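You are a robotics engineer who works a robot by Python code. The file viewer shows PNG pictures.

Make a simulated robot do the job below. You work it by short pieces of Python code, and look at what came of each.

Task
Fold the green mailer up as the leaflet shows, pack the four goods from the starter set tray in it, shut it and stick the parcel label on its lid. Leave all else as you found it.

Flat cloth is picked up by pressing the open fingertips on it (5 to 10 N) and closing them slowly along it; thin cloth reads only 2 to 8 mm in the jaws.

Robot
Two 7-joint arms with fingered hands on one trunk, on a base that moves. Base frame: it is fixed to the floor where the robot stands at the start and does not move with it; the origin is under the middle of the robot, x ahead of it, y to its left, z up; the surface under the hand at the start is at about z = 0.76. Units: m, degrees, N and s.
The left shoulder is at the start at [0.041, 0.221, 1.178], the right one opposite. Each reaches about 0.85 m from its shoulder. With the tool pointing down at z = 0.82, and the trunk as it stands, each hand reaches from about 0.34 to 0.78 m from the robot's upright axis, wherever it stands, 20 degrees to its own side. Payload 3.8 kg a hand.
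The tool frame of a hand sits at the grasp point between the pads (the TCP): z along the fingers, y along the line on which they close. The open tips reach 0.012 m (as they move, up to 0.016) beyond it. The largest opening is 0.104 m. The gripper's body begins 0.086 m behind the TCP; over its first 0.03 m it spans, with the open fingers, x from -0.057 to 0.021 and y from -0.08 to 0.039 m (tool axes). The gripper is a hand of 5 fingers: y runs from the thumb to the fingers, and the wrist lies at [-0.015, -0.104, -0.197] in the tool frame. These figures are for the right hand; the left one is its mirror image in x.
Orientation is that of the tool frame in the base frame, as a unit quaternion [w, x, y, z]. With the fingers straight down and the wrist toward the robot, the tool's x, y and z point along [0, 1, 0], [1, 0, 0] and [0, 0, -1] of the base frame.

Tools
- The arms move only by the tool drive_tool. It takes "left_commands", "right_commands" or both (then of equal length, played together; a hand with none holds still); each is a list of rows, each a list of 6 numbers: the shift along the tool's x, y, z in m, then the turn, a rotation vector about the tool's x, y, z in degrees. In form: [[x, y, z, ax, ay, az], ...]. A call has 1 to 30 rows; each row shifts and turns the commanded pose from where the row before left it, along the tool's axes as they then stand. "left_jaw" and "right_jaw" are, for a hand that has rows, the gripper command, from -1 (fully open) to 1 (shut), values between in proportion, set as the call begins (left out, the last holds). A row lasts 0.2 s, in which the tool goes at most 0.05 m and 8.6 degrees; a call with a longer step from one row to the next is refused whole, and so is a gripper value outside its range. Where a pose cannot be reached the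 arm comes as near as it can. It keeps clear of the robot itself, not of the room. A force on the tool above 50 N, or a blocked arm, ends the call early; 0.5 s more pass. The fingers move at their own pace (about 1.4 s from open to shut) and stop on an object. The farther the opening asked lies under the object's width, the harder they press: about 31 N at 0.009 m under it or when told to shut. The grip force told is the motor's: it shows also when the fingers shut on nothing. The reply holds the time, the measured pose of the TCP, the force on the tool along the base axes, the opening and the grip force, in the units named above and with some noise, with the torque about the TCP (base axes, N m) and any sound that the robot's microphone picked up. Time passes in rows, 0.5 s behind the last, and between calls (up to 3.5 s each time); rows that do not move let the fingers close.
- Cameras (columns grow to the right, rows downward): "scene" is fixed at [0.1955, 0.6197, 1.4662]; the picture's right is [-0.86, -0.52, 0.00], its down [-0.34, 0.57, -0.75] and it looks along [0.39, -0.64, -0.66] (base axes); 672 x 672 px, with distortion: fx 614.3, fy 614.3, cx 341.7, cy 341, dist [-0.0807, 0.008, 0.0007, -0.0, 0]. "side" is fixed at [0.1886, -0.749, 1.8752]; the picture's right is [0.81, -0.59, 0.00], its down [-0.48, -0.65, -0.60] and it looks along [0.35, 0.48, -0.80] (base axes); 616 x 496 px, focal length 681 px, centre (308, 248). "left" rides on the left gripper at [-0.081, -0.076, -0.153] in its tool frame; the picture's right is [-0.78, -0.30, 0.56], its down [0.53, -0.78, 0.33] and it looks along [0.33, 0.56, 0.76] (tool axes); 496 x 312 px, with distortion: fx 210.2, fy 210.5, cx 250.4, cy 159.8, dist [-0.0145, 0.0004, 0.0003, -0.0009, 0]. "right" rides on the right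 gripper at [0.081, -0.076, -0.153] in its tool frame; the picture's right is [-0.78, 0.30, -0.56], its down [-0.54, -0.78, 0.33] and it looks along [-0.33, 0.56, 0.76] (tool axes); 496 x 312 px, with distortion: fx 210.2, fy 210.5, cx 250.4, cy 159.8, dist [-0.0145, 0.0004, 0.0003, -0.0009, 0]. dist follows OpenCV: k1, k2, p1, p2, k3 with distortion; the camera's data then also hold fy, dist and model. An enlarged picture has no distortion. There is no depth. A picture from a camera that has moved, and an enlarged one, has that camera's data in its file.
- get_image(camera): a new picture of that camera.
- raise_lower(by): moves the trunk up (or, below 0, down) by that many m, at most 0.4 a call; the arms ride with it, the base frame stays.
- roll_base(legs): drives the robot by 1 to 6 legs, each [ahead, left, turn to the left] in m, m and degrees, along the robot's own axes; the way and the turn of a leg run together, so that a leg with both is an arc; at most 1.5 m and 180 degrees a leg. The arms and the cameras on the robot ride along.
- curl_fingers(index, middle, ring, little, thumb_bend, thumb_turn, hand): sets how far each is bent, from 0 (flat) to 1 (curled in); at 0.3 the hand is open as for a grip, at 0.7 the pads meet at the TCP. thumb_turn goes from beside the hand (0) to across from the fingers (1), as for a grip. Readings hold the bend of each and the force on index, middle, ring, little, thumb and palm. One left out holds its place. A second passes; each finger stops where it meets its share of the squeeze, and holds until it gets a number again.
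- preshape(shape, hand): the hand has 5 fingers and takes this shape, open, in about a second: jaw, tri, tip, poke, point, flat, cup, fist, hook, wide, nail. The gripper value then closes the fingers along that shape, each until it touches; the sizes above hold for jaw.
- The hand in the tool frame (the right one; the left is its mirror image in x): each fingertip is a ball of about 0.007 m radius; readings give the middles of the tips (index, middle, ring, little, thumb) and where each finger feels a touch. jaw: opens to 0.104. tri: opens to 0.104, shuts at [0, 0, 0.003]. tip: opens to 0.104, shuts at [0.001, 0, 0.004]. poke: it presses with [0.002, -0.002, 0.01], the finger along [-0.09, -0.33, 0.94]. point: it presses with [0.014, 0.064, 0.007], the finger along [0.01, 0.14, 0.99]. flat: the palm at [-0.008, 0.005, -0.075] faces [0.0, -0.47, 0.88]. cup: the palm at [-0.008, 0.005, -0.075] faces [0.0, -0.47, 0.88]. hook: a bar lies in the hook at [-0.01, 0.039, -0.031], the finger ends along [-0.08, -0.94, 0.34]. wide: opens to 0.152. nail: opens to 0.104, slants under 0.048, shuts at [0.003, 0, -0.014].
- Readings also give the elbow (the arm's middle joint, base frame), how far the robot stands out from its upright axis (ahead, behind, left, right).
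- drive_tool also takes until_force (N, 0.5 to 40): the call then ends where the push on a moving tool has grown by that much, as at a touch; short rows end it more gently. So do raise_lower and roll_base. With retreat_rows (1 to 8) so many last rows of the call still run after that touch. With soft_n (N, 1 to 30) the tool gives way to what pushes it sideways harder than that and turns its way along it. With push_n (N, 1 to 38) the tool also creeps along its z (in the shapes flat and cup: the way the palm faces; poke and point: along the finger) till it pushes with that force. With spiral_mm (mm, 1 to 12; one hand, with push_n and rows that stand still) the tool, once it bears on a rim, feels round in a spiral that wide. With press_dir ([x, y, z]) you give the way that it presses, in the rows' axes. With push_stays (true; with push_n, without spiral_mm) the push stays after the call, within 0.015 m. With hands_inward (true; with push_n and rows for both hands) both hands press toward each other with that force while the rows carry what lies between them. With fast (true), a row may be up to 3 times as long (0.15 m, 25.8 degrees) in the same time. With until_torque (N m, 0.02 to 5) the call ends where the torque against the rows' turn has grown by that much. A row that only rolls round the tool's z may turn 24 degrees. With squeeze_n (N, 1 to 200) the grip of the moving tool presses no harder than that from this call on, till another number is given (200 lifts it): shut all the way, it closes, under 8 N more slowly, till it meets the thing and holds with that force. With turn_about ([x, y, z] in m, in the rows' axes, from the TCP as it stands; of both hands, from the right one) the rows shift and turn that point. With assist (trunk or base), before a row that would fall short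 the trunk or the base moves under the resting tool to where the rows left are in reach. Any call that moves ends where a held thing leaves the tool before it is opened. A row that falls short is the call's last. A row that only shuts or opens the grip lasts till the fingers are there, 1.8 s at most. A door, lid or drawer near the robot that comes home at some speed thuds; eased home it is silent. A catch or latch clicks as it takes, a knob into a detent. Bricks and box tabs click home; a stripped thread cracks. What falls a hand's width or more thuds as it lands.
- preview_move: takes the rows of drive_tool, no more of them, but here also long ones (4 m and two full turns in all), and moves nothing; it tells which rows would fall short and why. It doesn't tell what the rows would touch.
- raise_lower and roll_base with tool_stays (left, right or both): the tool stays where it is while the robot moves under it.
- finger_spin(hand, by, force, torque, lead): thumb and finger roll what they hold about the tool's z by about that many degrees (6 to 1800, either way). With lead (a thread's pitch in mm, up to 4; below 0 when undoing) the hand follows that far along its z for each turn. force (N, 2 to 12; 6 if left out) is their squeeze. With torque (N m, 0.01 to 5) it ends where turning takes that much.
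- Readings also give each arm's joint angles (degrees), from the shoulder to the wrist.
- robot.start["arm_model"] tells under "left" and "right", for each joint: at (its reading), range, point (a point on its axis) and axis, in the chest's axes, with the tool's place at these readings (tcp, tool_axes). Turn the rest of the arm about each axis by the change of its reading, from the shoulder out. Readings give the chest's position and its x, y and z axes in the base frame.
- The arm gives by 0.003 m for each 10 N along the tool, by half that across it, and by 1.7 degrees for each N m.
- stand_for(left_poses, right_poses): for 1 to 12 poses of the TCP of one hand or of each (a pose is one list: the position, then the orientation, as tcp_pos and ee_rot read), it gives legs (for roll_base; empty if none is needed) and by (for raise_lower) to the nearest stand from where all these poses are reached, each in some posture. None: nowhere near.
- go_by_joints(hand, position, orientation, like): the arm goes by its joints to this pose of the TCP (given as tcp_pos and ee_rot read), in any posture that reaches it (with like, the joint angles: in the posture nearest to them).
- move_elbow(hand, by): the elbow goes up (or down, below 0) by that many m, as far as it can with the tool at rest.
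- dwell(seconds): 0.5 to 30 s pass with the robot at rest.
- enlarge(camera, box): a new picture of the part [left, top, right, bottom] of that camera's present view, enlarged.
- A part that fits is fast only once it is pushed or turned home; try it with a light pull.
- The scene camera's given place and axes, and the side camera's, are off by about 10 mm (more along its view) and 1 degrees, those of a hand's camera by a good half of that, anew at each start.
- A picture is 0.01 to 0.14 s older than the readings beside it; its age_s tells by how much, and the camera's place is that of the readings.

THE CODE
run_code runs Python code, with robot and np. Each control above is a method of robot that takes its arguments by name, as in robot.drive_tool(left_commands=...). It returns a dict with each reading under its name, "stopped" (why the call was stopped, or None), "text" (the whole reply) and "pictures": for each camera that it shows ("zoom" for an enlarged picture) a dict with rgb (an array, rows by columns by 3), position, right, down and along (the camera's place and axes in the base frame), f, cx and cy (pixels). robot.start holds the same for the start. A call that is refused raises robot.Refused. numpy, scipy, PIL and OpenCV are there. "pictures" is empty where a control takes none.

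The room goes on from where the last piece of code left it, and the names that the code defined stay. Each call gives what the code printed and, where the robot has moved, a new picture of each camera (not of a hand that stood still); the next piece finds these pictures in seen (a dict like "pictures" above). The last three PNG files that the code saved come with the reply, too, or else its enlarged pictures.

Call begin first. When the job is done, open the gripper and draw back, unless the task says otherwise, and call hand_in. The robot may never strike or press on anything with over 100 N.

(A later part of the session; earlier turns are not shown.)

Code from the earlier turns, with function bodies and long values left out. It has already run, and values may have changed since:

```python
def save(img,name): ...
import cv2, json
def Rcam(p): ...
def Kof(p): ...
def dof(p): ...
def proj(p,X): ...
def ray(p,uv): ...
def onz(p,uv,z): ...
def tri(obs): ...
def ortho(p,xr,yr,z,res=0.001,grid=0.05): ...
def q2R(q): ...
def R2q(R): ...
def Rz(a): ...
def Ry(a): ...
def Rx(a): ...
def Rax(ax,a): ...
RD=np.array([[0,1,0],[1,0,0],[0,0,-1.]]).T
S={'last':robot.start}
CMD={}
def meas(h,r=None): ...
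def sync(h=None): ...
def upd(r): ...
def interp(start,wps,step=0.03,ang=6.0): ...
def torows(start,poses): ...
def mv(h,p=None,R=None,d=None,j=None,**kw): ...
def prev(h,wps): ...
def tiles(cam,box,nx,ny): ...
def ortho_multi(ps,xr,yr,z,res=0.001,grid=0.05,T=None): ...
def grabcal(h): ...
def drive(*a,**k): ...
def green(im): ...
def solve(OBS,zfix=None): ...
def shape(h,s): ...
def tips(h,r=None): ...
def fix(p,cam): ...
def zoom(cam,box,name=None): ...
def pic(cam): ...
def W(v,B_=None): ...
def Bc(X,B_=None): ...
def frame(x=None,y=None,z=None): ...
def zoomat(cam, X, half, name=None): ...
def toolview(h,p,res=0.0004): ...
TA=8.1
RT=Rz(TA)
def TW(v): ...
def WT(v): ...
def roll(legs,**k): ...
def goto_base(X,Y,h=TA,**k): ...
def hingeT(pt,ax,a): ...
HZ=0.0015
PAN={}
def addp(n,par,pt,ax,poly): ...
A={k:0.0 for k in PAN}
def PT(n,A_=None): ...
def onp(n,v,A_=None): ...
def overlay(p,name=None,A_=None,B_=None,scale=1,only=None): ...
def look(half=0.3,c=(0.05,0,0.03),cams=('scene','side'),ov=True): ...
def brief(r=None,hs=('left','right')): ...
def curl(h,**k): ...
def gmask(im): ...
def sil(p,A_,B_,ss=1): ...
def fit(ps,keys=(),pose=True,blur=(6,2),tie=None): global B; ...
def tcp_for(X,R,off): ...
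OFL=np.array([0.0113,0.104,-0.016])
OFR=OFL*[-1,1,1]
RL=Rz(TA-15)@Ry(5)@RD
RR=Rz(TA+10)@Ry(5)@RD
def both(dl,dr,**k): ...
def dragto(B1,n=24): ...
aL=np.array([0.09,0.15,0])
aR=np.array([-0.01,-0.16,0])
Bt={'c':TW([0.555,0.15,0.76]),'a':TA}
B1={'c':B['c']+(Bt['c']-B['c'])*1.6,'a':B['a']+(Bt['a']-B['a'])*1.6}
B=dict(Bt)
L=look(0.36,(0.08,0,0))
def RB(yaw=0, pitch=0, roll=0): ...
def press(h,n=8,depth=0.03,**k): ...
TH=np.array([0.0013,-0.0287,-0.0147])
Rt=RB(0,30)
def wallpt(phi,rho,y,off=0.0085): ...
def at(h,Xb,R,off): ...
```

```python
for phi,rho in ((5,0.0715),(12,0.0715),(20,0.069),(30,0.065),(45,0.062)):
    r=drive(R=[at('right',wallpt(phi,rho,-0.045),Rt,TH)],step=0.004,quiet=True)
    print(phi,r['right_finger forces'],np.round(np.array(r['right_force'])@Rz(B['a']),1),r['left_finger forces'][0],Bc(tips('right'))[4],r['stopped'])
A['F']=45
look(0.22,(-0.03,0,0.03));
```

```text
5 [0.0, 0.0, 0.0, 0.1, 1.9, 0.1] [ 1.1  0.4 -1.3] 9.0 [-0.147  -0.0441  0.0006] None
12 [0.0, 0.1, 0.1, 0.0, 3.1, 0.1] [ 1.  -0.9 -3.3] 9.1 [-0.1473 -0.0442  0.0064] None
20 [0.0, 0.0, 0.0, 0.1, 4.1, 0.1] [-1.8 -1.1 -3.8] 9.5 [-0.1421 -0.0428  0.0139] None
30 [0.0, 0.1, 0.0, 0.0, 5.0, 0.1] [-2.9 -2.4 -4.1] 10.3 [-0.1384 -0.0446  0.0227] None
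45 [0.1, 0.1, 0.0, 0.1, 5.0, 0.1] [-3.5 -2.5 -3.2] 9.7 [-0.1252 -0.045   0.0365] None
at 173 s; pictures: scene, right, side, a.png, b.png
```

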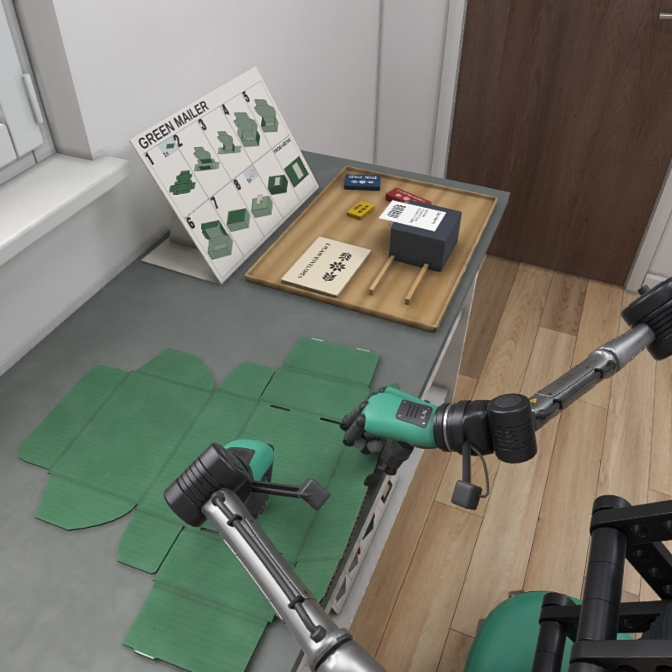

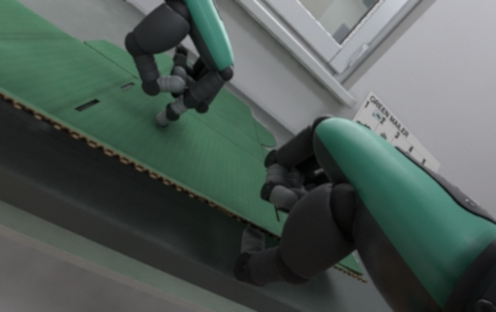

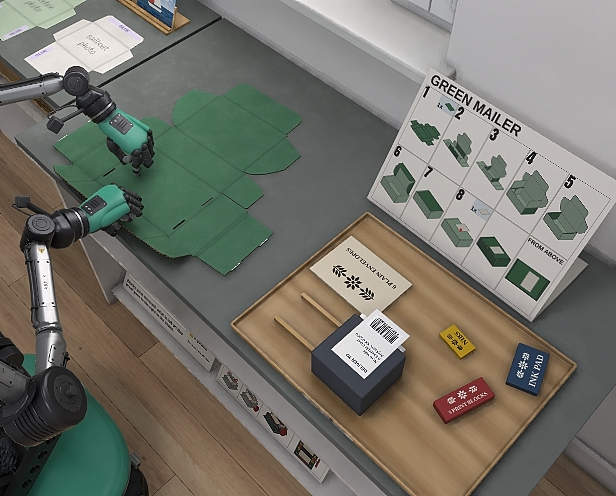

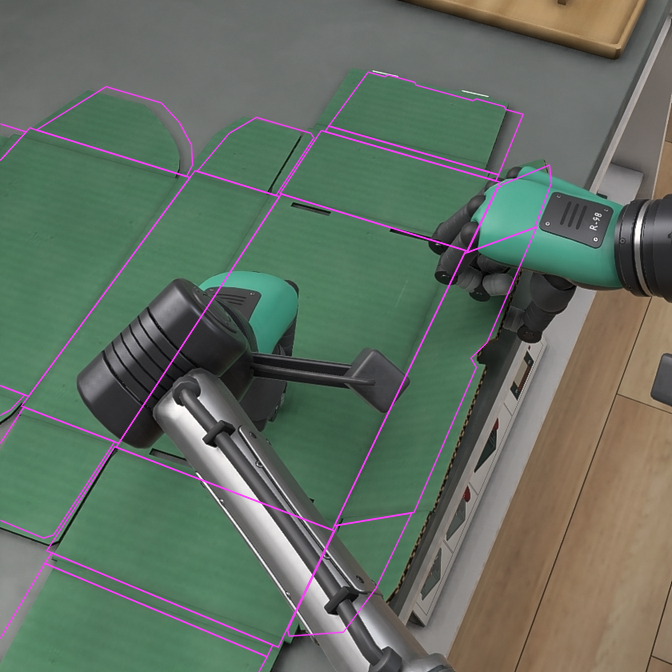

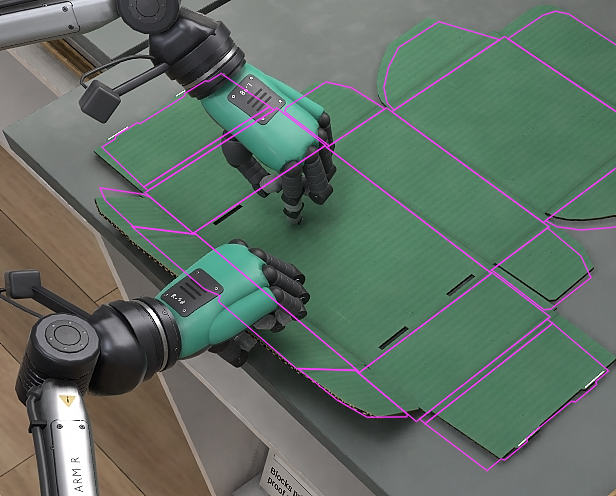

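```python
L=look(0.3,(0.03,0,0.03)); fit(list(L.values()),['F'])
for phi,rho in ((35,0.064),(28,0.066),(20,0.068),(14,0.07)):
    r=drive(R=[at('right',wallpt(phi,rho,-0.045),Rt,TH)],step=0.004,quiet=True)
    print(phi,r['right_finger forces'],np.round(np.array(r['right_force'])@Rz(B['a']),1),r['left_finger forces'][0],Bc(tips('right'))[4],r['stopped'])
mv('right',d=TW([-0.03,0,0]),quiet=True)
L=look(0.3,(0.03,0,0.03)); A['F']=15; fit(list(L.values()),['F']); overlay(L['scene'],'a.png'); overlay(L['side'],'b.png');
```

```text
B [0.554  0.1522 0.76  ] 12.41 {'F': np.float64(38.6)}
35 [0.0, 0.0, 0.0, 0.1, 2.9, 0.0] [-0.5  0.8 -2.3] 7.2 [-0.132  -0.0422  0.0293] None
28 [0.1, 0.1, 0.0, 0.1, 2.0, 0.1] [-0.2 -1.  -2.2] 6.5 [-0.1381 -0.0415  0.0232] None
20 [0.0, 0.0, 0.1, 0.0, 0.7, 0.0] [0.6 0.7 0.6] 7.9 [-0.1406 -0.0438  0.0165] None
14 [0.0, 0.1, 0.0, 0.1, 0.1, 0.0] [-0.   1.2  0.5] 6.7 [-0.1452 -0.0424  0.0101] None
B [0.5547 0.152  0.76  ] 13.25 {'F': np.float64(15.2)}
at 178 s; pictures: scene, right, left, side, a.png, b.png
```

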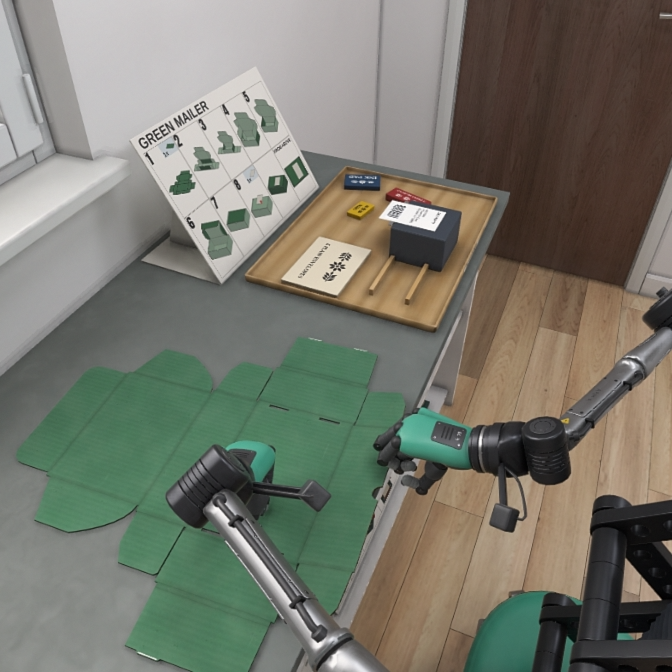

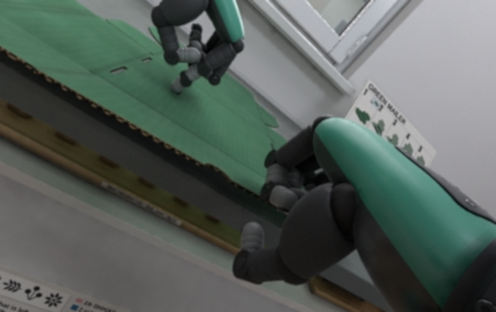

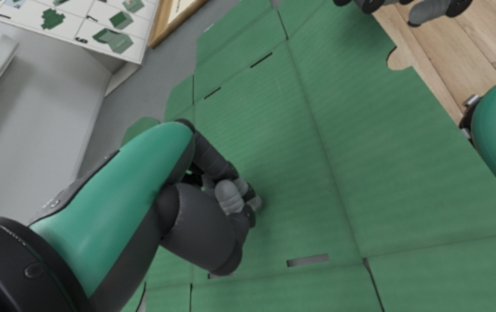

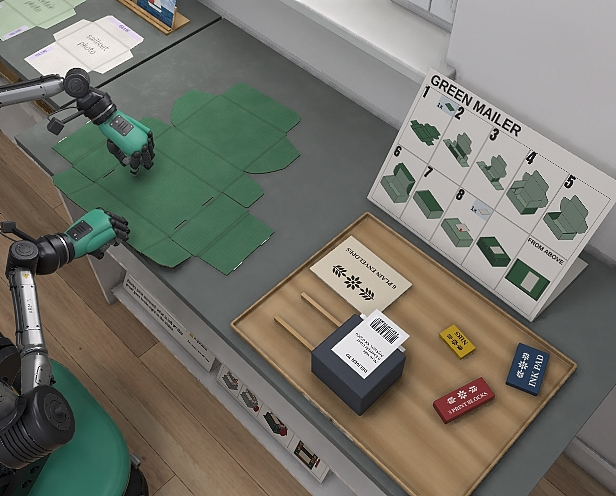

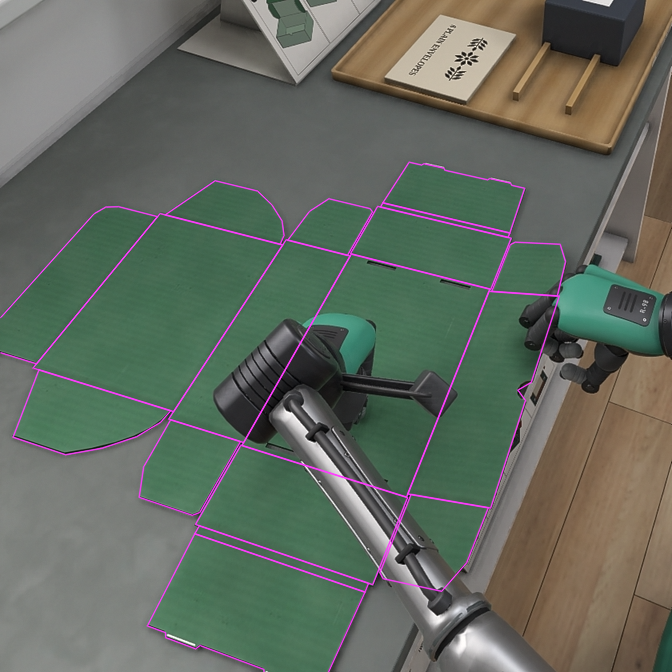

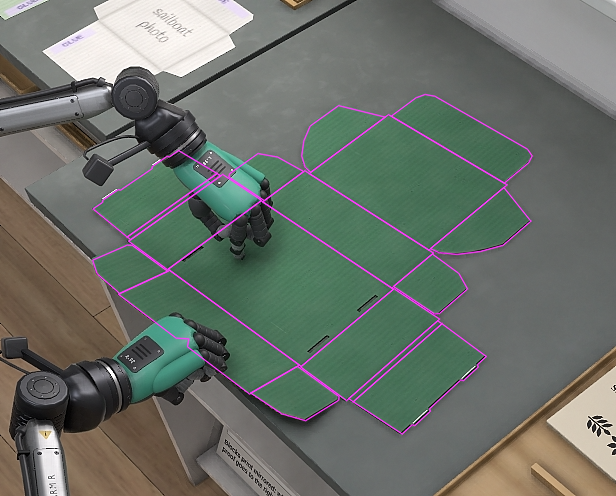

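```python
mv('left',d=[0,0,0.04],quiet=True)
shape('left','jaw')
mv('left',W([0.012,0.0,0.035]),RB(-85,0),j=-1)
print(Bc(tips('left')))
Rt=RB(10,40)
print(prev('right',[at('right',[-0.18,-0.025,0.006],Rt,TH),at('right',wallpt(60,0.06,-0.025),Rt,TH),at('right',wallpt(115,0.06,-0.025),Rt,TH)]))
```

```text
left jaw bend [0.31, 0.34, 0.36, 0.4, 0.34, 0.98] tips [[-0.0047, 0.0569, 0.0044], [0.0112, 0.0537, 0.005], [0.0276, 0.051, 0.0018], [0.0436, 0.0482, -0.0147], [0.0, -0.0575, 0.0017]]
L box [14.1  1.8 28.8] err [ 1.6  2.3 -6.2] 0.6d Fbox [ 0.4 -0.1  0.4] w 0.0972 ff [0.1, 0.0, 0.0, 0.0, 0.0, 0.1]
[[ 0.0134 -0.056   0.0257]
 [ 0.0301 -0.0554  0.024 ]
 [ 0.0481 -0.0555  0.0281]
 [ 0.0622 -0.0509  0.0466]
 [ 0.0086  0.0607  0.0273]]
every row is in reach
right fingertips at the last pose, as now bent (base frame): [[0.466, 0.193, 0.857], [0.479, 0.183, 0.86], [0.478, 0.165, 0.865], [0.478, 0.152, 0.869], [0.476, 0.193, 0.82]]
at 181 s; pictures: scene, left, side
```

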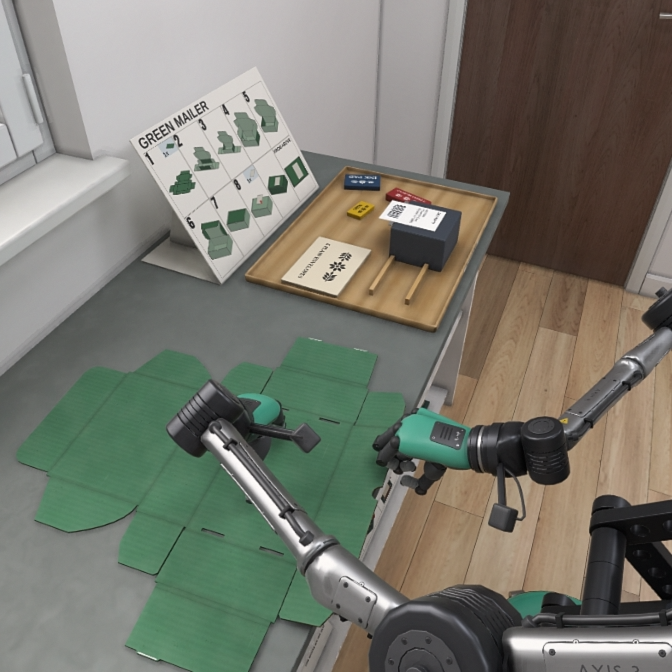

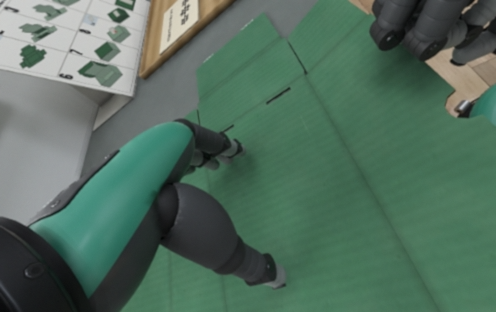

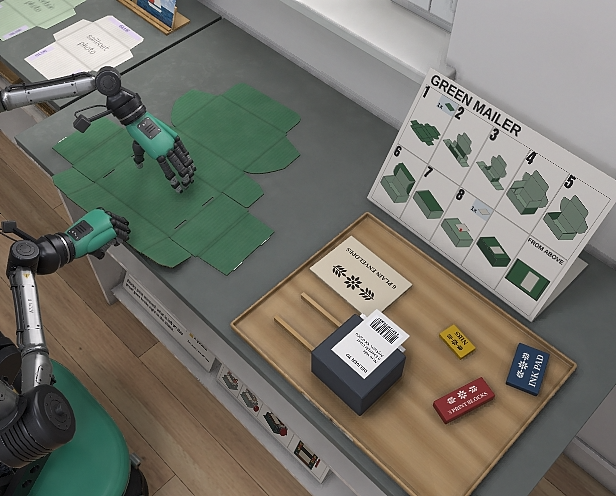

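```python
shape('left','tip')
mv('left',W([0.012,0.0,0.022]),RB(-88,0),j=-1); upd(robot.dwell(seconds=0.5))
print(Bc(tips('left'))[[0,4]])
press('left',16); print(Bc(tips('left'))[[0,4]],S['last']['left_touch'])
drive(R=[at('right',[-0.18,-0.025,0.008],Rt,TH)],step=0.01)
drive(R=[at('right',wallpt(12,0.066,-0.025),Rt,TH)],step=0.005)
def arc(h,pts,R,off,step=0.005):
    for lab,X in pts:
        r=drive(**{h[0].upper():[at(h,X,R,off)]},step=step,quiet=True)
        o='left' if h=='right' else 'right'
        print(lab,r[h+'_finger forces'],np.round(np.array(r[h+'_force'])@Rz(B['a']),1),'hold',r[o+'_finger forces'],r['stopped'] or '')
        if r['stopped']: break
arc('right',[(phi,wallpt(phi,rho,-0.025)) for phi,rho in ((25,.064),(40,.062),(55,.06),(70,.06),(85,.06))],Rt,TH)
A['F']=82
look(0.22,(-0.03,0,0.03));
```

```text
left tip bend [0.3, 0.9, 0.92, 0.93, 0.34, 0.97] tips [[0.0007, 0.0597, 0.0022], [0.0092, -0.0037, -0.0417], [0.0252, -0.0083, -0.0504], [0.0366, -0.0093, -0.0569], [-0.001, -0.0592, 0.0011]]
L box [11.9  0.9 15.8] err [-0.3  0.9 -6.2] 0.6d Fbox [-1.4  0.5 -0.6] w 0.0981 ff [0.1, 0.1, 0.0, 0.0, 0.0, 0.0]
[[ 0.0147 -0.0586  0.0132]
 [ 0.009   0.0597  0.0145]]
L box [12.  -2.   9.6] err [0. 0. 0.] 0.0d Fbox [-0.4 -0.5 15.5] w 0.0903 ff [11.6, 0.0, 0.1, 0.0, 4.8, 0.1]
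[[ 0.0139 -0.0562  0.007 ]
 [ 0.0093  0.0587  0.0081]] [[-0.003, 0.0606, 0.0077], None, None, None, [0.0, -0.0624, 0.0071]]
R box [-148.3  -19.9   16.2] err [0.3 1.  1. ] 0.5d Fbox [-0.3 -0.  -0.4] w 0.0231 ff [0.0, 0.0, 0.0, 0.0, 0.1, 0.1]
R box [-111.1  -18.3   14.5] err [-0.   2.6  0.4] 0.5d Fbox [-0.7 -0.8  0.6] w 0.0234 ff [0.0, 0.0, 0.1, 0.1, 0.5, 0.0]
25 [0.0, 0.0, 0.0, 0.1, 2.2, 0.0] [-0.8  0.6 -1.8] hold [10.4, 0.1, 0.1, 0.0, 6.5, 0.0] 
40 [0.0, 0.1, 0.0, 0.1, 4.4, 0.0] [-3.  -0.1 -3.8] hold [10.1, 0.1, 0.1, 0.1, 6.5, 0.0] 
55 [0.1, 0.0, 0.0, 0.0, 5.0, 0.0] [-5.5 -0.1 -1.1] hold [9.9, 0.0, 0.0, 0.0, 6.1, 0.1] 
70 [0.0, 0.1, 0.1, 0.0, 5.1, 0.0] [-3.7  0.5 -3.5] hold [9.8, 0.0, 0.1, 0.0, 6.6, 0.1] 
85 [0.0, 0.1, 0.0, 0.1, 4.4, 0.0] [-4.1  0.1 -2.2] hold [10.1, 0.0, 0.0, 0.1, 6.1, 0.0]
at 200 s; pictures: scene, right, left, side, a.png, b.png
```

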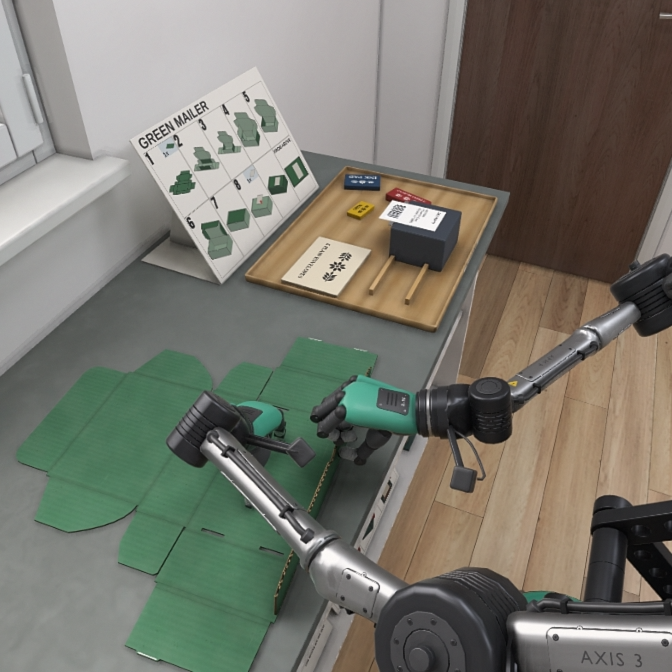

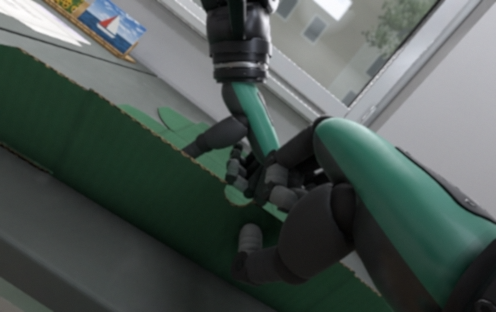

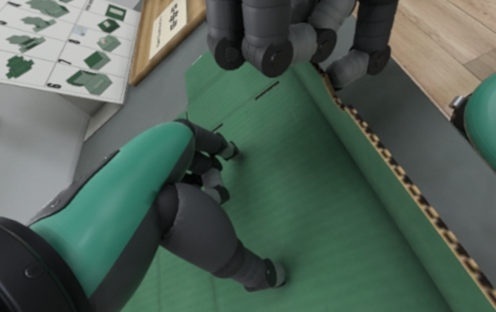

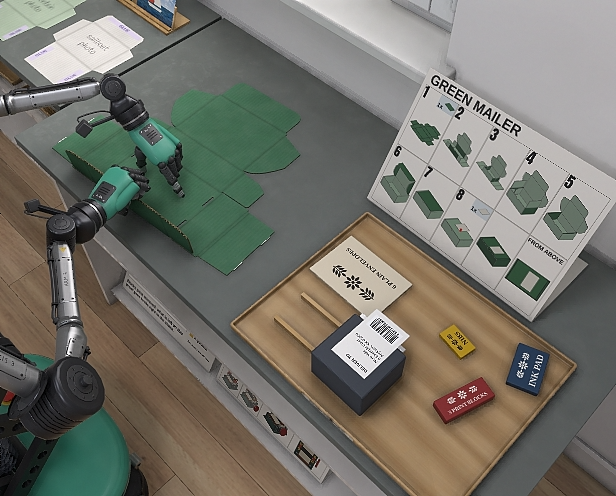

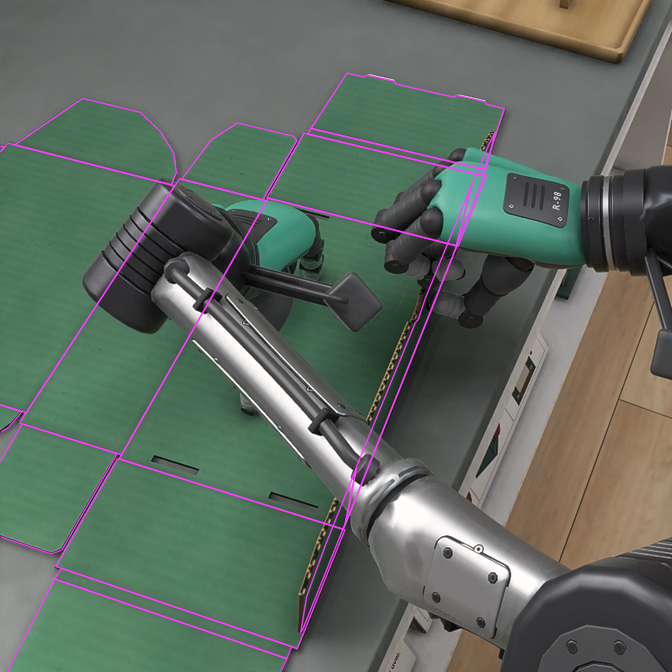

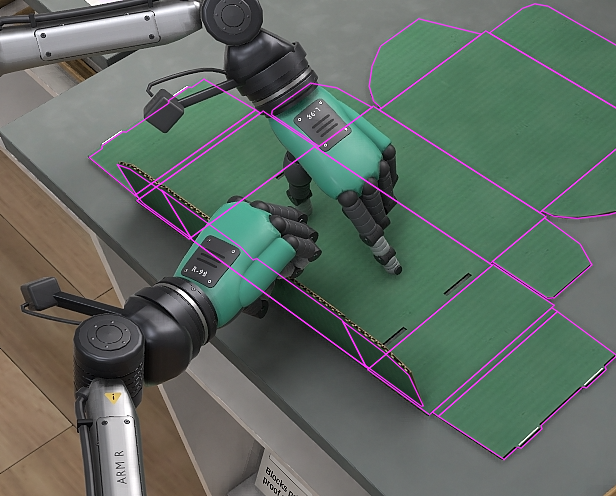

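```python
def click(key,panel,pt,p,uv,set_=True):
    best=None
    for a in np.arange(-30,200,0.25):
        A_=dict(A);A_[key]=a
        e=np.linalg.norm(proj(p,W(onp(panel,[pt[0],pt[1],HZ],A_)))[0]-uv)
        if abs(a-A[key])<50 and (best is None or e<best[0]): best=(e,a)
    print(key,'angle',best[1],'resid px %.1f'%best[0])
    if set_: A[key]=float(best[1])
    return best[1]
arc('right',[(phi,wallpt(phi,.06,-0.025)) for phi in (95,106)],Rt,TH)
A['F']=112
p=zoomat('side',W([-0.06,-0.1,0.04]),0.1); overlay(p,'c.png')
arc('right',[(phi,wallpt(phi,.06,-0.025)) for phi in (90,82,76,60)],Rt,TH)
A['F']=88
L=look(0.2,(-0.05,0,0.03));
```

```text
95 [0.0, 0.0, 0.0, 0.1, 3.4, 0.1] [-3.6 -1.1  0.5] hold [10.0, 0.0, 0.0, 0.1, 6.2, 0.0] 
106 [0.0, 0.0, 0.0, 0.1, 3.4, 0.1] [-3.8 -0.7 -1.5] hold [10.7, 0.1, 0.0, 0.1, 4.9, 0.0] 
90 [0.0, 0.0, 0.1, 0.0, 1.5, 0.0] [-1.   0.5  0.7] hold [10.4, 0.1, 0.1, 0.0, 5.8, 0.1] 
82 [0.0, 0.0, 0.0, 0.1, 0.8, 0.0] [-1.   0.6  0.1] hold [10.3, 0.0, 0.0, 0.0, 6.0, 0.1] 
76 [0.1, 0.1, 0.1, 0.1, 0.3, 0.0] [-0.   0.3 -1. ] hold [10.5, 0.0, 0.0, 0.1, 5.7, 0.0] 
60 [0.0, 0.0, 0.0, 0.1, 0.0, 0.1] [0.6 0.4 0.7] hold [10.2, 0.0, 0.0, 0.0, 6.5, 0.1]
at 212 s; pictures: scene, right, side, c.png, a.png, b.png
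```

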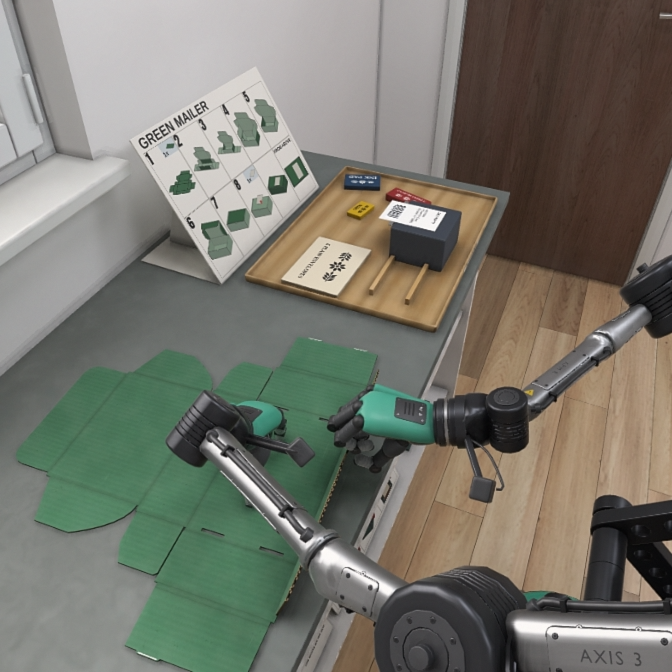

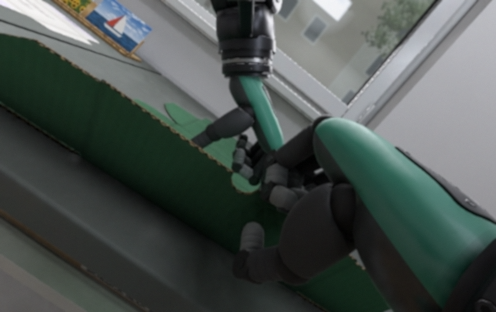

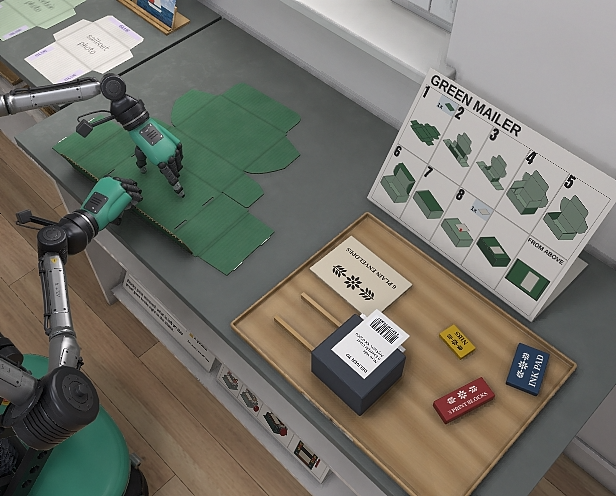

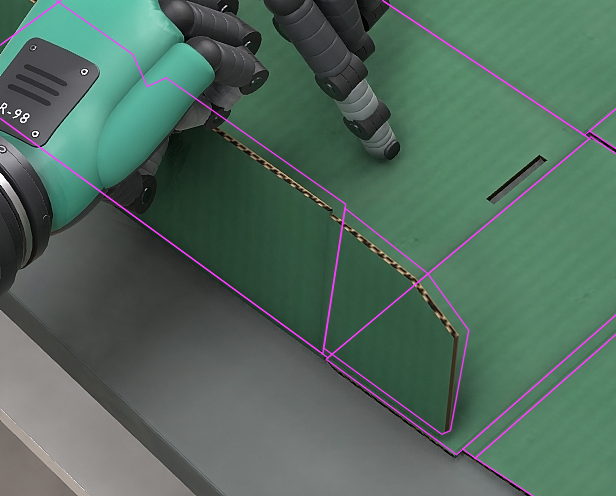

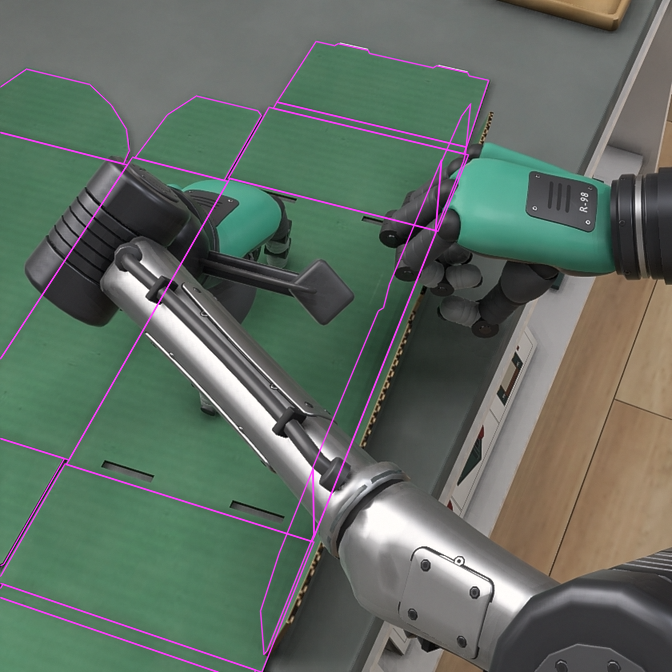

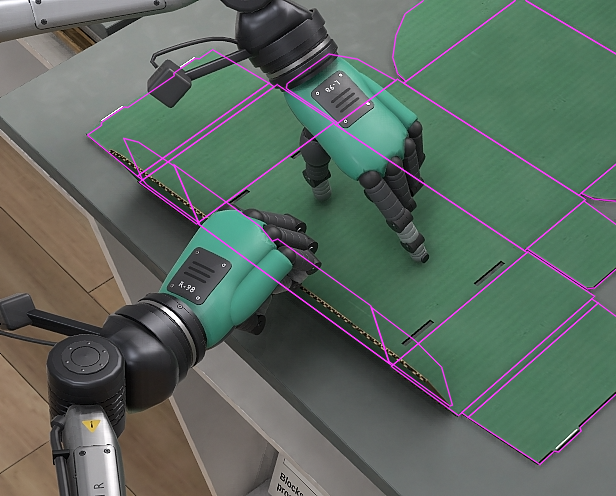

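```python
def free_edges(n):
    poly=PAN[n][3]; out=[]
    hs=[(np.array(PAN[k][1]),np.array(PAN[k][2],float)) for k in PAN if k==n or PAN[k][0]==n]
    for i in range(len(poly)):
        a,b=poly[i],poly[(i+1)%len(poly)]
        if any(np.linalg.norm(np.cross(a-pt,ax))<1e-4 and np.linalg.norm(np.cross(b-pt,ax))<1e-4 for pt,ax in hs): continue
        k=max(2,int(np.linalg.norm(b-a)/0.002)); out.append(a+(b-a)*np.linspace(0.05,0.95,k)[:,None])
    return np.vstack(out) if out else np.zeros((0,3))
FEd={n:free_edges(n) for n in PAN}
def brown(p):
    if 'br' not in p:
        f=cv2.GaussianBlur(p['rgb'].astype(np.float32),(0,0),1.0); R_,G_,B_=f[...,0],f[...,1],f[...,2]
        b=np.clip((R_-B_)/(R_+B_+20)*4,0,1)*np.clip(((R_-G_)/(R_+G_+20)+0.08)*12,0,1)
        # only near green
        near=cv2.dilate((gmask(p['rgb'])>0.7).astype(np.uint8),np.ones((11,11),np.uint8))
        p['br']=cv2.GaussianBlur(b*near,(0,0),1.2)
    return p['br']
def escore(ps,panels,A_,B_=None):
    X=W(np.vstack([onp(n,FEd[n],A_) for n in panels]),B_); s=0
    for p in ps:
        uv=proj(p,X).astype(np.float32); s+=cv2.remap(brown(p),uv[None,:,0],uv[None,:,1],cv2.INTER_LINEAR).mean()
    return s
def efit(key,panels,ps,rng=25,set_=True):
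    As=np.arange(A[key]-rng,A[key]+rng,0.5); sc=[]
    for a in As:
        A_=dict(A);A_[key]=a; sc.append([escore([p],panels,A_) for p in ps])
    sc=np.array(sc); a=As[sc.sum(1).argmax()]
    print(key,'=',round(a,1),'per view',np.round(As[sc.argmax(0)],1),np.round(sc.max(0),2))
    if set_: A[key]=float(a)
    return a
efit('F',['F','FeL','FeR'],[p]) if False else None
A['F']=105; efit('F',['F','FeL','FeR'],[p])
A['F']=78; efit('F',['F','FeL','FeR'],list(L.values()))
upd(robot.dwell(seconds=5))
L=look(0.2,(-0.05,0,0.03)); efit('F',['F','FeL','FeR'],list(L.values()))
arc('right',[(phi,wallpt(phi,.06,-0.025)) for phi in (90,106,114,121)],Rt,TH)
L=look(0.2,(-0.05,0,0.03)); A['F']=120; efit('F',['F','FeL','FeR'],list(L.values()))
save(pic('left')['rgb'],'c.png')
arc('right',[(phi,wallpt(phi,.06,-0.025)) for phi in (100,72)],Rt,TH)
L=look(0.2,(-0.05,0,0.03)); A['F']=88; efit('F',['F','FeL','FeR'],list(L.values())); overlay(L['scene'],'a.png'); overlay(L['side'],'b.png');
```

```text
F = 106.0 per view [106.] [0.17]
F = 72.5 per view [72.5 72.5] [0.27 0.23]
F = 72.5 per view [72.5 72.5] [0.27 0.23]
90 [0.0, 0.0, 0.1, 0.1, 2.1, 0.1] [-1.4 -0.6 -1. ] hold [10.5, 0.0, 0.0, 0.1, 6.0, 0.1] 
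106 [0.1, 0.0, 0.0, 0.0, 2.7, 0.0] [-2.3  0.6 -0.3] hold [10.0, 0.0, 0.1, 0.1, 6.1, 0.0] 
114 [0.0, 0.1, 0.0, 0.0, 3.3, 0.1] [-2.5  0.1 -1.1] hold [10.1, 0.1, 0.0, 0.0, 6.0, 0.1] 
121 [0.0, 0.1, 0.1, 0.0, 3.5, 0.0] [-3.7 -0.5  0.8] hold [10.0, 0.1, 0.0, 0.0, 6.2, 0.0] 
F = 122.0 per view [122.  121.5] [0.09 0.03]
100 [0.1, 0.0, 0.1, 0.1, 1.0, 0.0] [-0.9  0.2  0.3] hold [10.5, 0.0, 0.1, 0.0, 6.0, 0.0] 
72 [0.0, 0.0, 0.0, 0.0, 0.1, 0.1] [-0.6  0.5 -0.1] hold [10.8, 0.0, 0.1, 0.0, 5.5, 0.1] 
F = 89.0 per view [89.5 89. ] [0.26 0.17]
at 231 s; pictures: scene, right, side, c.png, a.png, b.png
```

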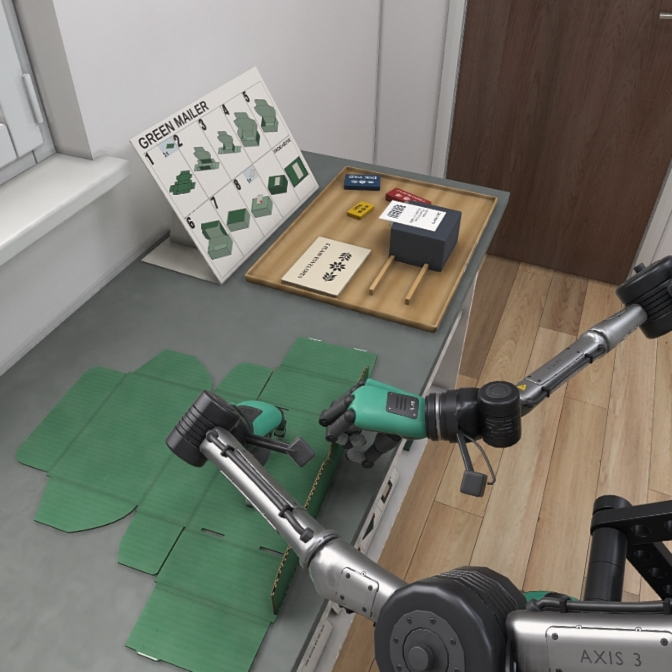

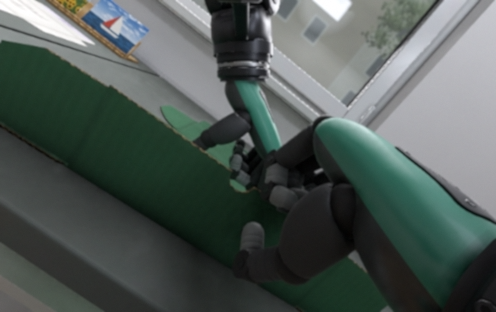

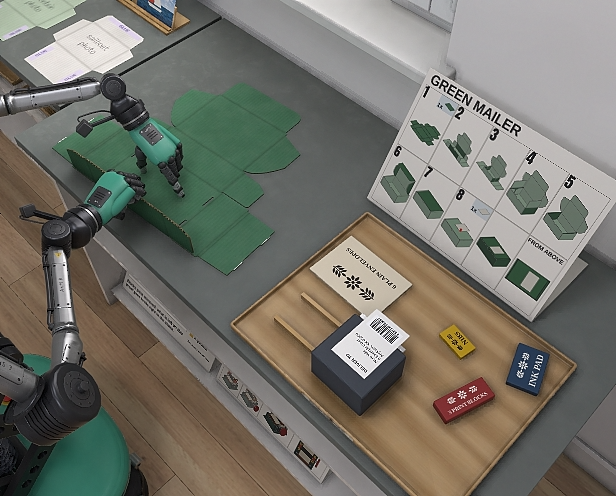

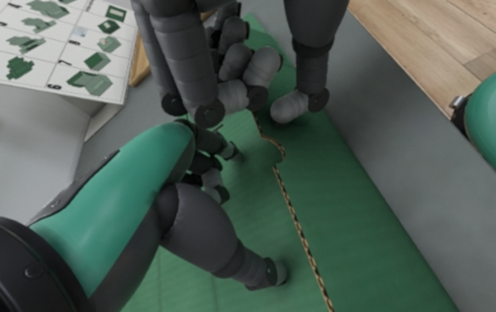

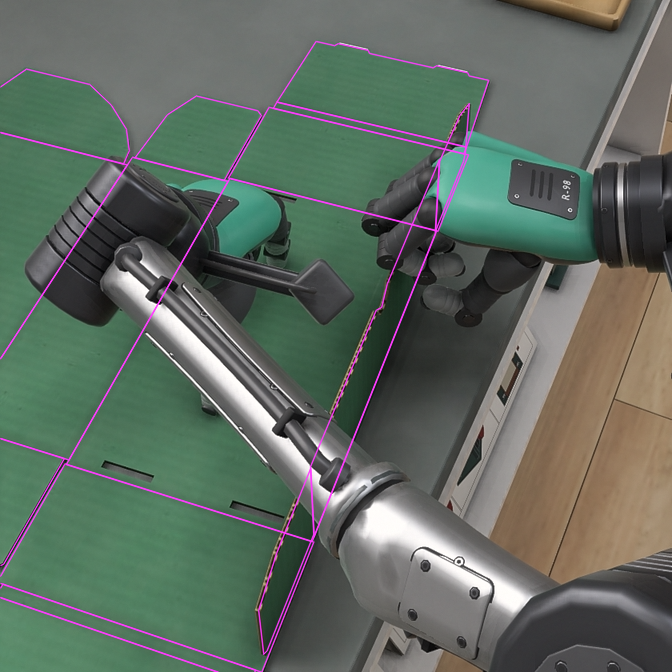

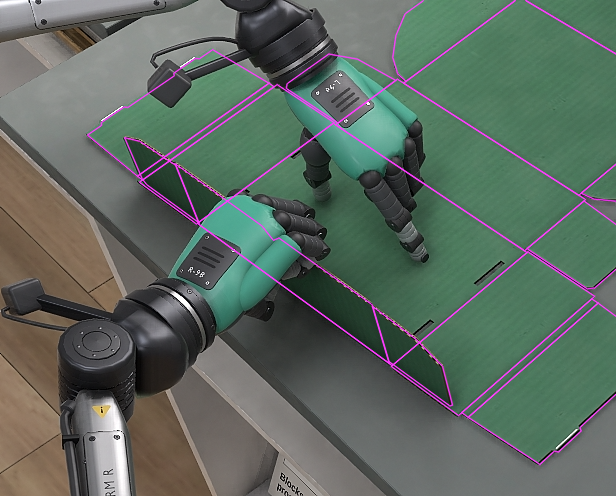

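```python
mv('right',d=TW([-0.02,-0.02,0.01]),quiet=True)
mv('right',W([-0.08,-0.22,0.16]),RB(20,15))
def P7(p,R): return [float(v) for v in p]+R2q(R)
def standfor(L=None,R=None):
    k={}
    if L: k['left_poses']=[P7(*w) for w in L]
    if R: k['right_poses']=[P7(*w) for w in R]
    r=robot.stand_for(**k); print({kk:v for kk,v in r.items() if kk in('legs','by','text')})
for yaw in (45,60,90):
    Rn=RB(yaw,8)
    for X in ([0.19,-0.165,0.008],[0.24,-0.18,0.008]):
        print(yaw,X); standfor(L=[(W([0.0,-0.03,0.01]),RB(-88))],R=[at('right',X,Rn,TH)])
print(S['last']['text'])
```

```text
R box [ -81.4 -217.7  159.1] err [-1.9  1.9 -0.9] 0.4d Fbox [-0.1 -0.2  0.1] w 0.0237 ff [0.1, 0.0, 0.1, 0.1, 0.0, 0.0]
45 [0.19, -0.165, 0.008]
{'text': 'legs: [[0.15, 0.0, 0.0]]\nby: -0.2', 'legs': [[0.15, 0.0, 0.0]], 'by': -0.2}
45 [0.24, -0.18, 0.008]
{'text': 'legs: [[0.15, 0.0, 0.0]]\nby: -0.2', 'legs': [[0.15, 0.0, 0.0]], 'by': -0.2}
60 [0.19, -0.165, 0.008]
{'text': 'legs: [[0.15, 0.0, 0.0]]\nby: -0.2', 'legs': [[0.15, 0.0, 0.0]], 'by': -0.2}
60 [0.24, -0.18, 0.008]
{'text': 'legs: [[0.225, 0.0, 0.0]]\nby: -0.2', 'legs': [[0.225, 0.0, 0.0]], 'by': -0.2}
90 [0.19, -0.165, 0.008]
{'text': 'legs: [[0.225, 0.0, 0.0]]\nby: -0.2', 'legs': [[0.225, 0.0, 0.0]], 'by': -0.2}
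90 [0.24, -0.18, 0.008]
{'text': 'legs: [[0.225, 0.0, 0.0]]\nby: -0.2', 'legs': [[0.225, 0.0, 0.0]], 'by': -0.2}
clock: 235.9
left_tcp_pos: [0.5419, 0.2297, 0.772]
left_ee_rot: [0.004, 0.991, 0.132, 0.003]
left_force: [0.9, -0.9, 17.5]
left_still pressing with: 16
left_wrist_torque: [-0.27, -0.02, -0.11]
left_width: 0.0863
left_gripper_force: 0.1
left_shape: tip
left_bend: [0.34, 0.93, 0.95, 0.96, 0.38, 0.97]
left_finger forces: [10.8, 0.0, 0.0, 0.1, 6.1, 0.0]
left_fingertips: [[-0.0008, 0.0544, 0.0025], [0.0084, -0.0036, -0.0472], [0.0244, -0.0068, -0.0546], [0.0356, -0.0083, -0.0621], [-0.002, -0.0581, 0.001]]
left_touch: [[-0.0029, 0.0593, 0.0099], -, -, -, [-0.0033, -0.0631, 0.0074]]
left_joint angles: [57.7, 8.2, -46.6, 47.9, 72.5, -67.4, -65.0]
left_elbow: [0.213, 0.4199, 1.0106]
right_tcp_pos: [0.4984, -0.0019, 0.9191]
right_ee_rot: [0.065, 0.472, 0.872, 0.117]
right_force: [-0.1, -0.2, 0.1]
right_wrist_torque: [0.01, -0.03, -0.03]
right_width: 0.0237
right_gripper_force: 0.1
right_shape: fingers
right_bend: [0.95, 0.93, 0.95, 0.96, 0.42, 1.0]
right_finger forces: [0.1, 0.0, 0.1, 0.1, 0.0, 0.0]
right_fingertips: [[0.0047, -0.0118, -0.0496], [-0.0087, -0.0048, -0.0471], [-0.0256, -0.0072, -0.0548], [-0.0373, -0.0073, -0.0624], [0.002, -0.0287, -0.0143]]
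right_joint angles: [52.0, 76.3, -59.6, 122.0, 49.3, -36.2, 32.8]
right_elbow: [0.1577, -0.3368, 1.1255]
right joints allow a turn about the tool's z of: [140.0, -10.0]
trunk travel left (down, up): [-0.253, 0.203]
robot x, y, heading: [-0.0329, 0.1391, 7.9]
stands out: [0.645, 0.346, 0.32, 0.571]
chest position: [-0.0322, 0.1393, 1.1825]
chest axes: [[0.9841, 0.1411, -0.1079], [-0.1419, 0.9899, 0.0002], [0.1068, 0.0151, 0.9942]]
at 237 s; pictures: scene, right, side
```

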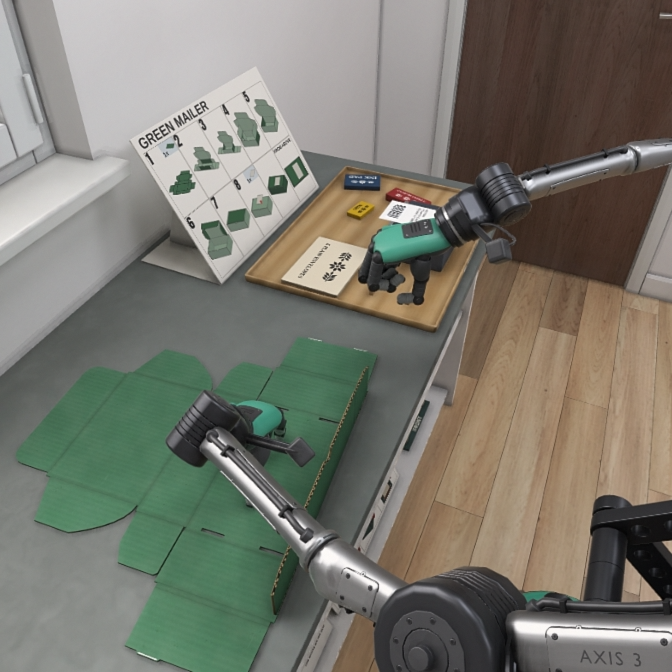

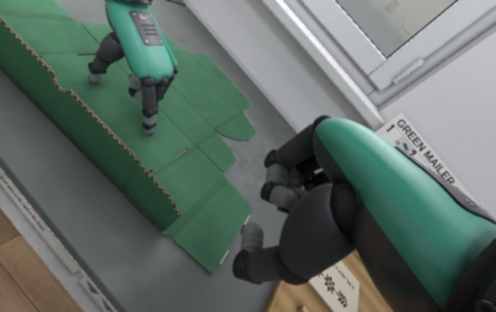

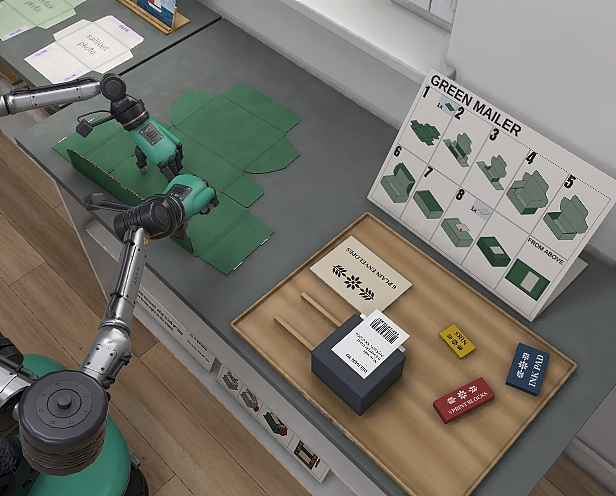

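```python
def camR(h,along,up_hint):
    # tool rotation giving the hand camera this view direction; picture-up near up_hint
    sx=1 if h=='right' else -1
    Cr=np.array([-0.78,0.30*sx,-0.56*sx]); Cd=np.array([-0.54*sx,-0.78,0.33]); Ca=np.array([-0.33*sx,0.56,0.76])
    Ct=frame(y=Cd,z=Ca); Cw=frame(y=-np.asarray(up_hint,float),z=along); return Cw@Ct.T
CAMOFF={'right':np.array([0.081,-0.076,-0.153]),'left':np.array([-0.081,-0.076,-0.153])}
Rc=RB(100,0)
tgt=(TW([0.30,-0.22,0.88]),Rz(TA+75)@RD)
print(prev('right',tgt))
p=zoom('side',[0,150,330,496],'a.png')
```

```text
every row is in reach
right fingertips at the last pose, as now bent (base frame): [[0.321, -0.185, 0.927], [0.336, -0.179, 0.925], [0.351, -0.184, 0.934], [0.363, -0.186, 0.941], [0.323, -0.203, 0.893]]
at 240 s; pictures: scene, side, a.png
```

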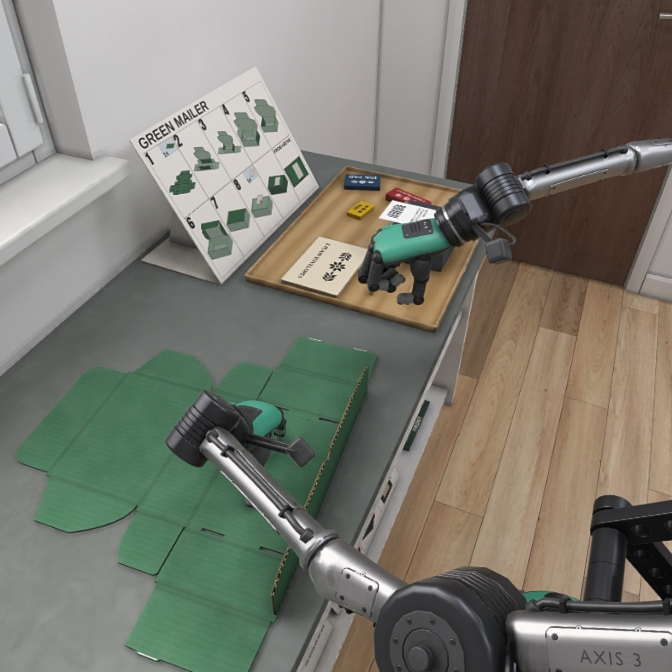

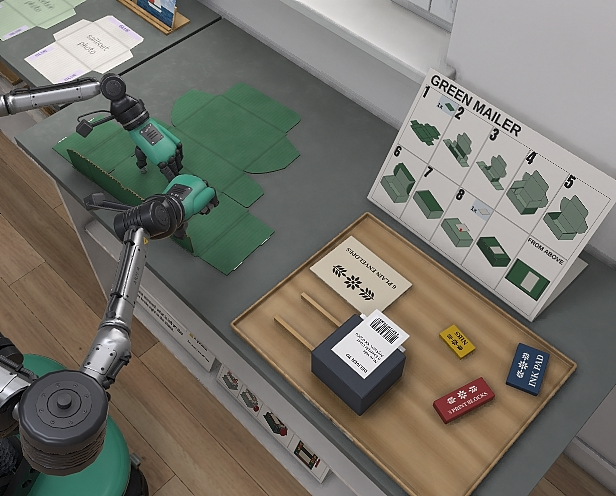

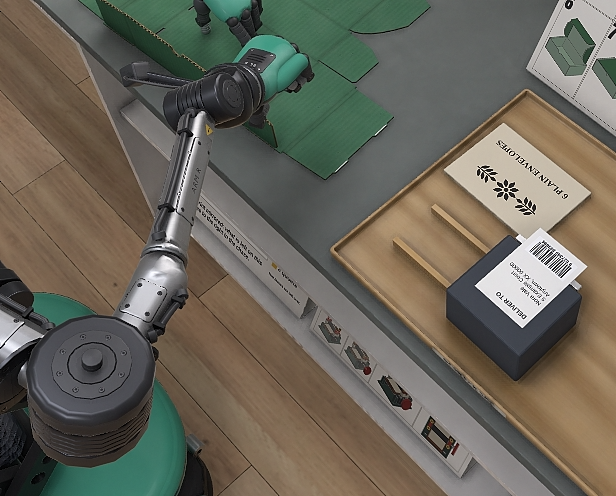

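```python
drive(R=[(TW([0.42,-0.2,0.93]),Rz(TA+50)@RD),(TW([0.30,-0.24,0.88]),Rz(TA+75)@RD)])
pA=pic('right'); save(cv2.resize(pA['rgb'],None,fx=2,fy=2,interpolation=cv2.INTER_CUBIC),'a.png')
print(WT(pA['position']))
save(ortho_multi([pA],(-0.1,0.7),(-0.4,0.6),0.25,0.0012,0.05,T=lambda X:X@RT.T),'b.png')
```

```text
R box [-289.5 -365.4  118.2] err [-1.1  1.9 -1.8] 0.3d Fbox [-0.2 -0.8  0.6] w 0.0237 ff [0.0, 0.0, 0.0, 0.1, 0.0, 0.1]
[ 0.2041 -0.2882  1.0215]
at 245 s; pictures: scene, right, side, a.png, b.png
```

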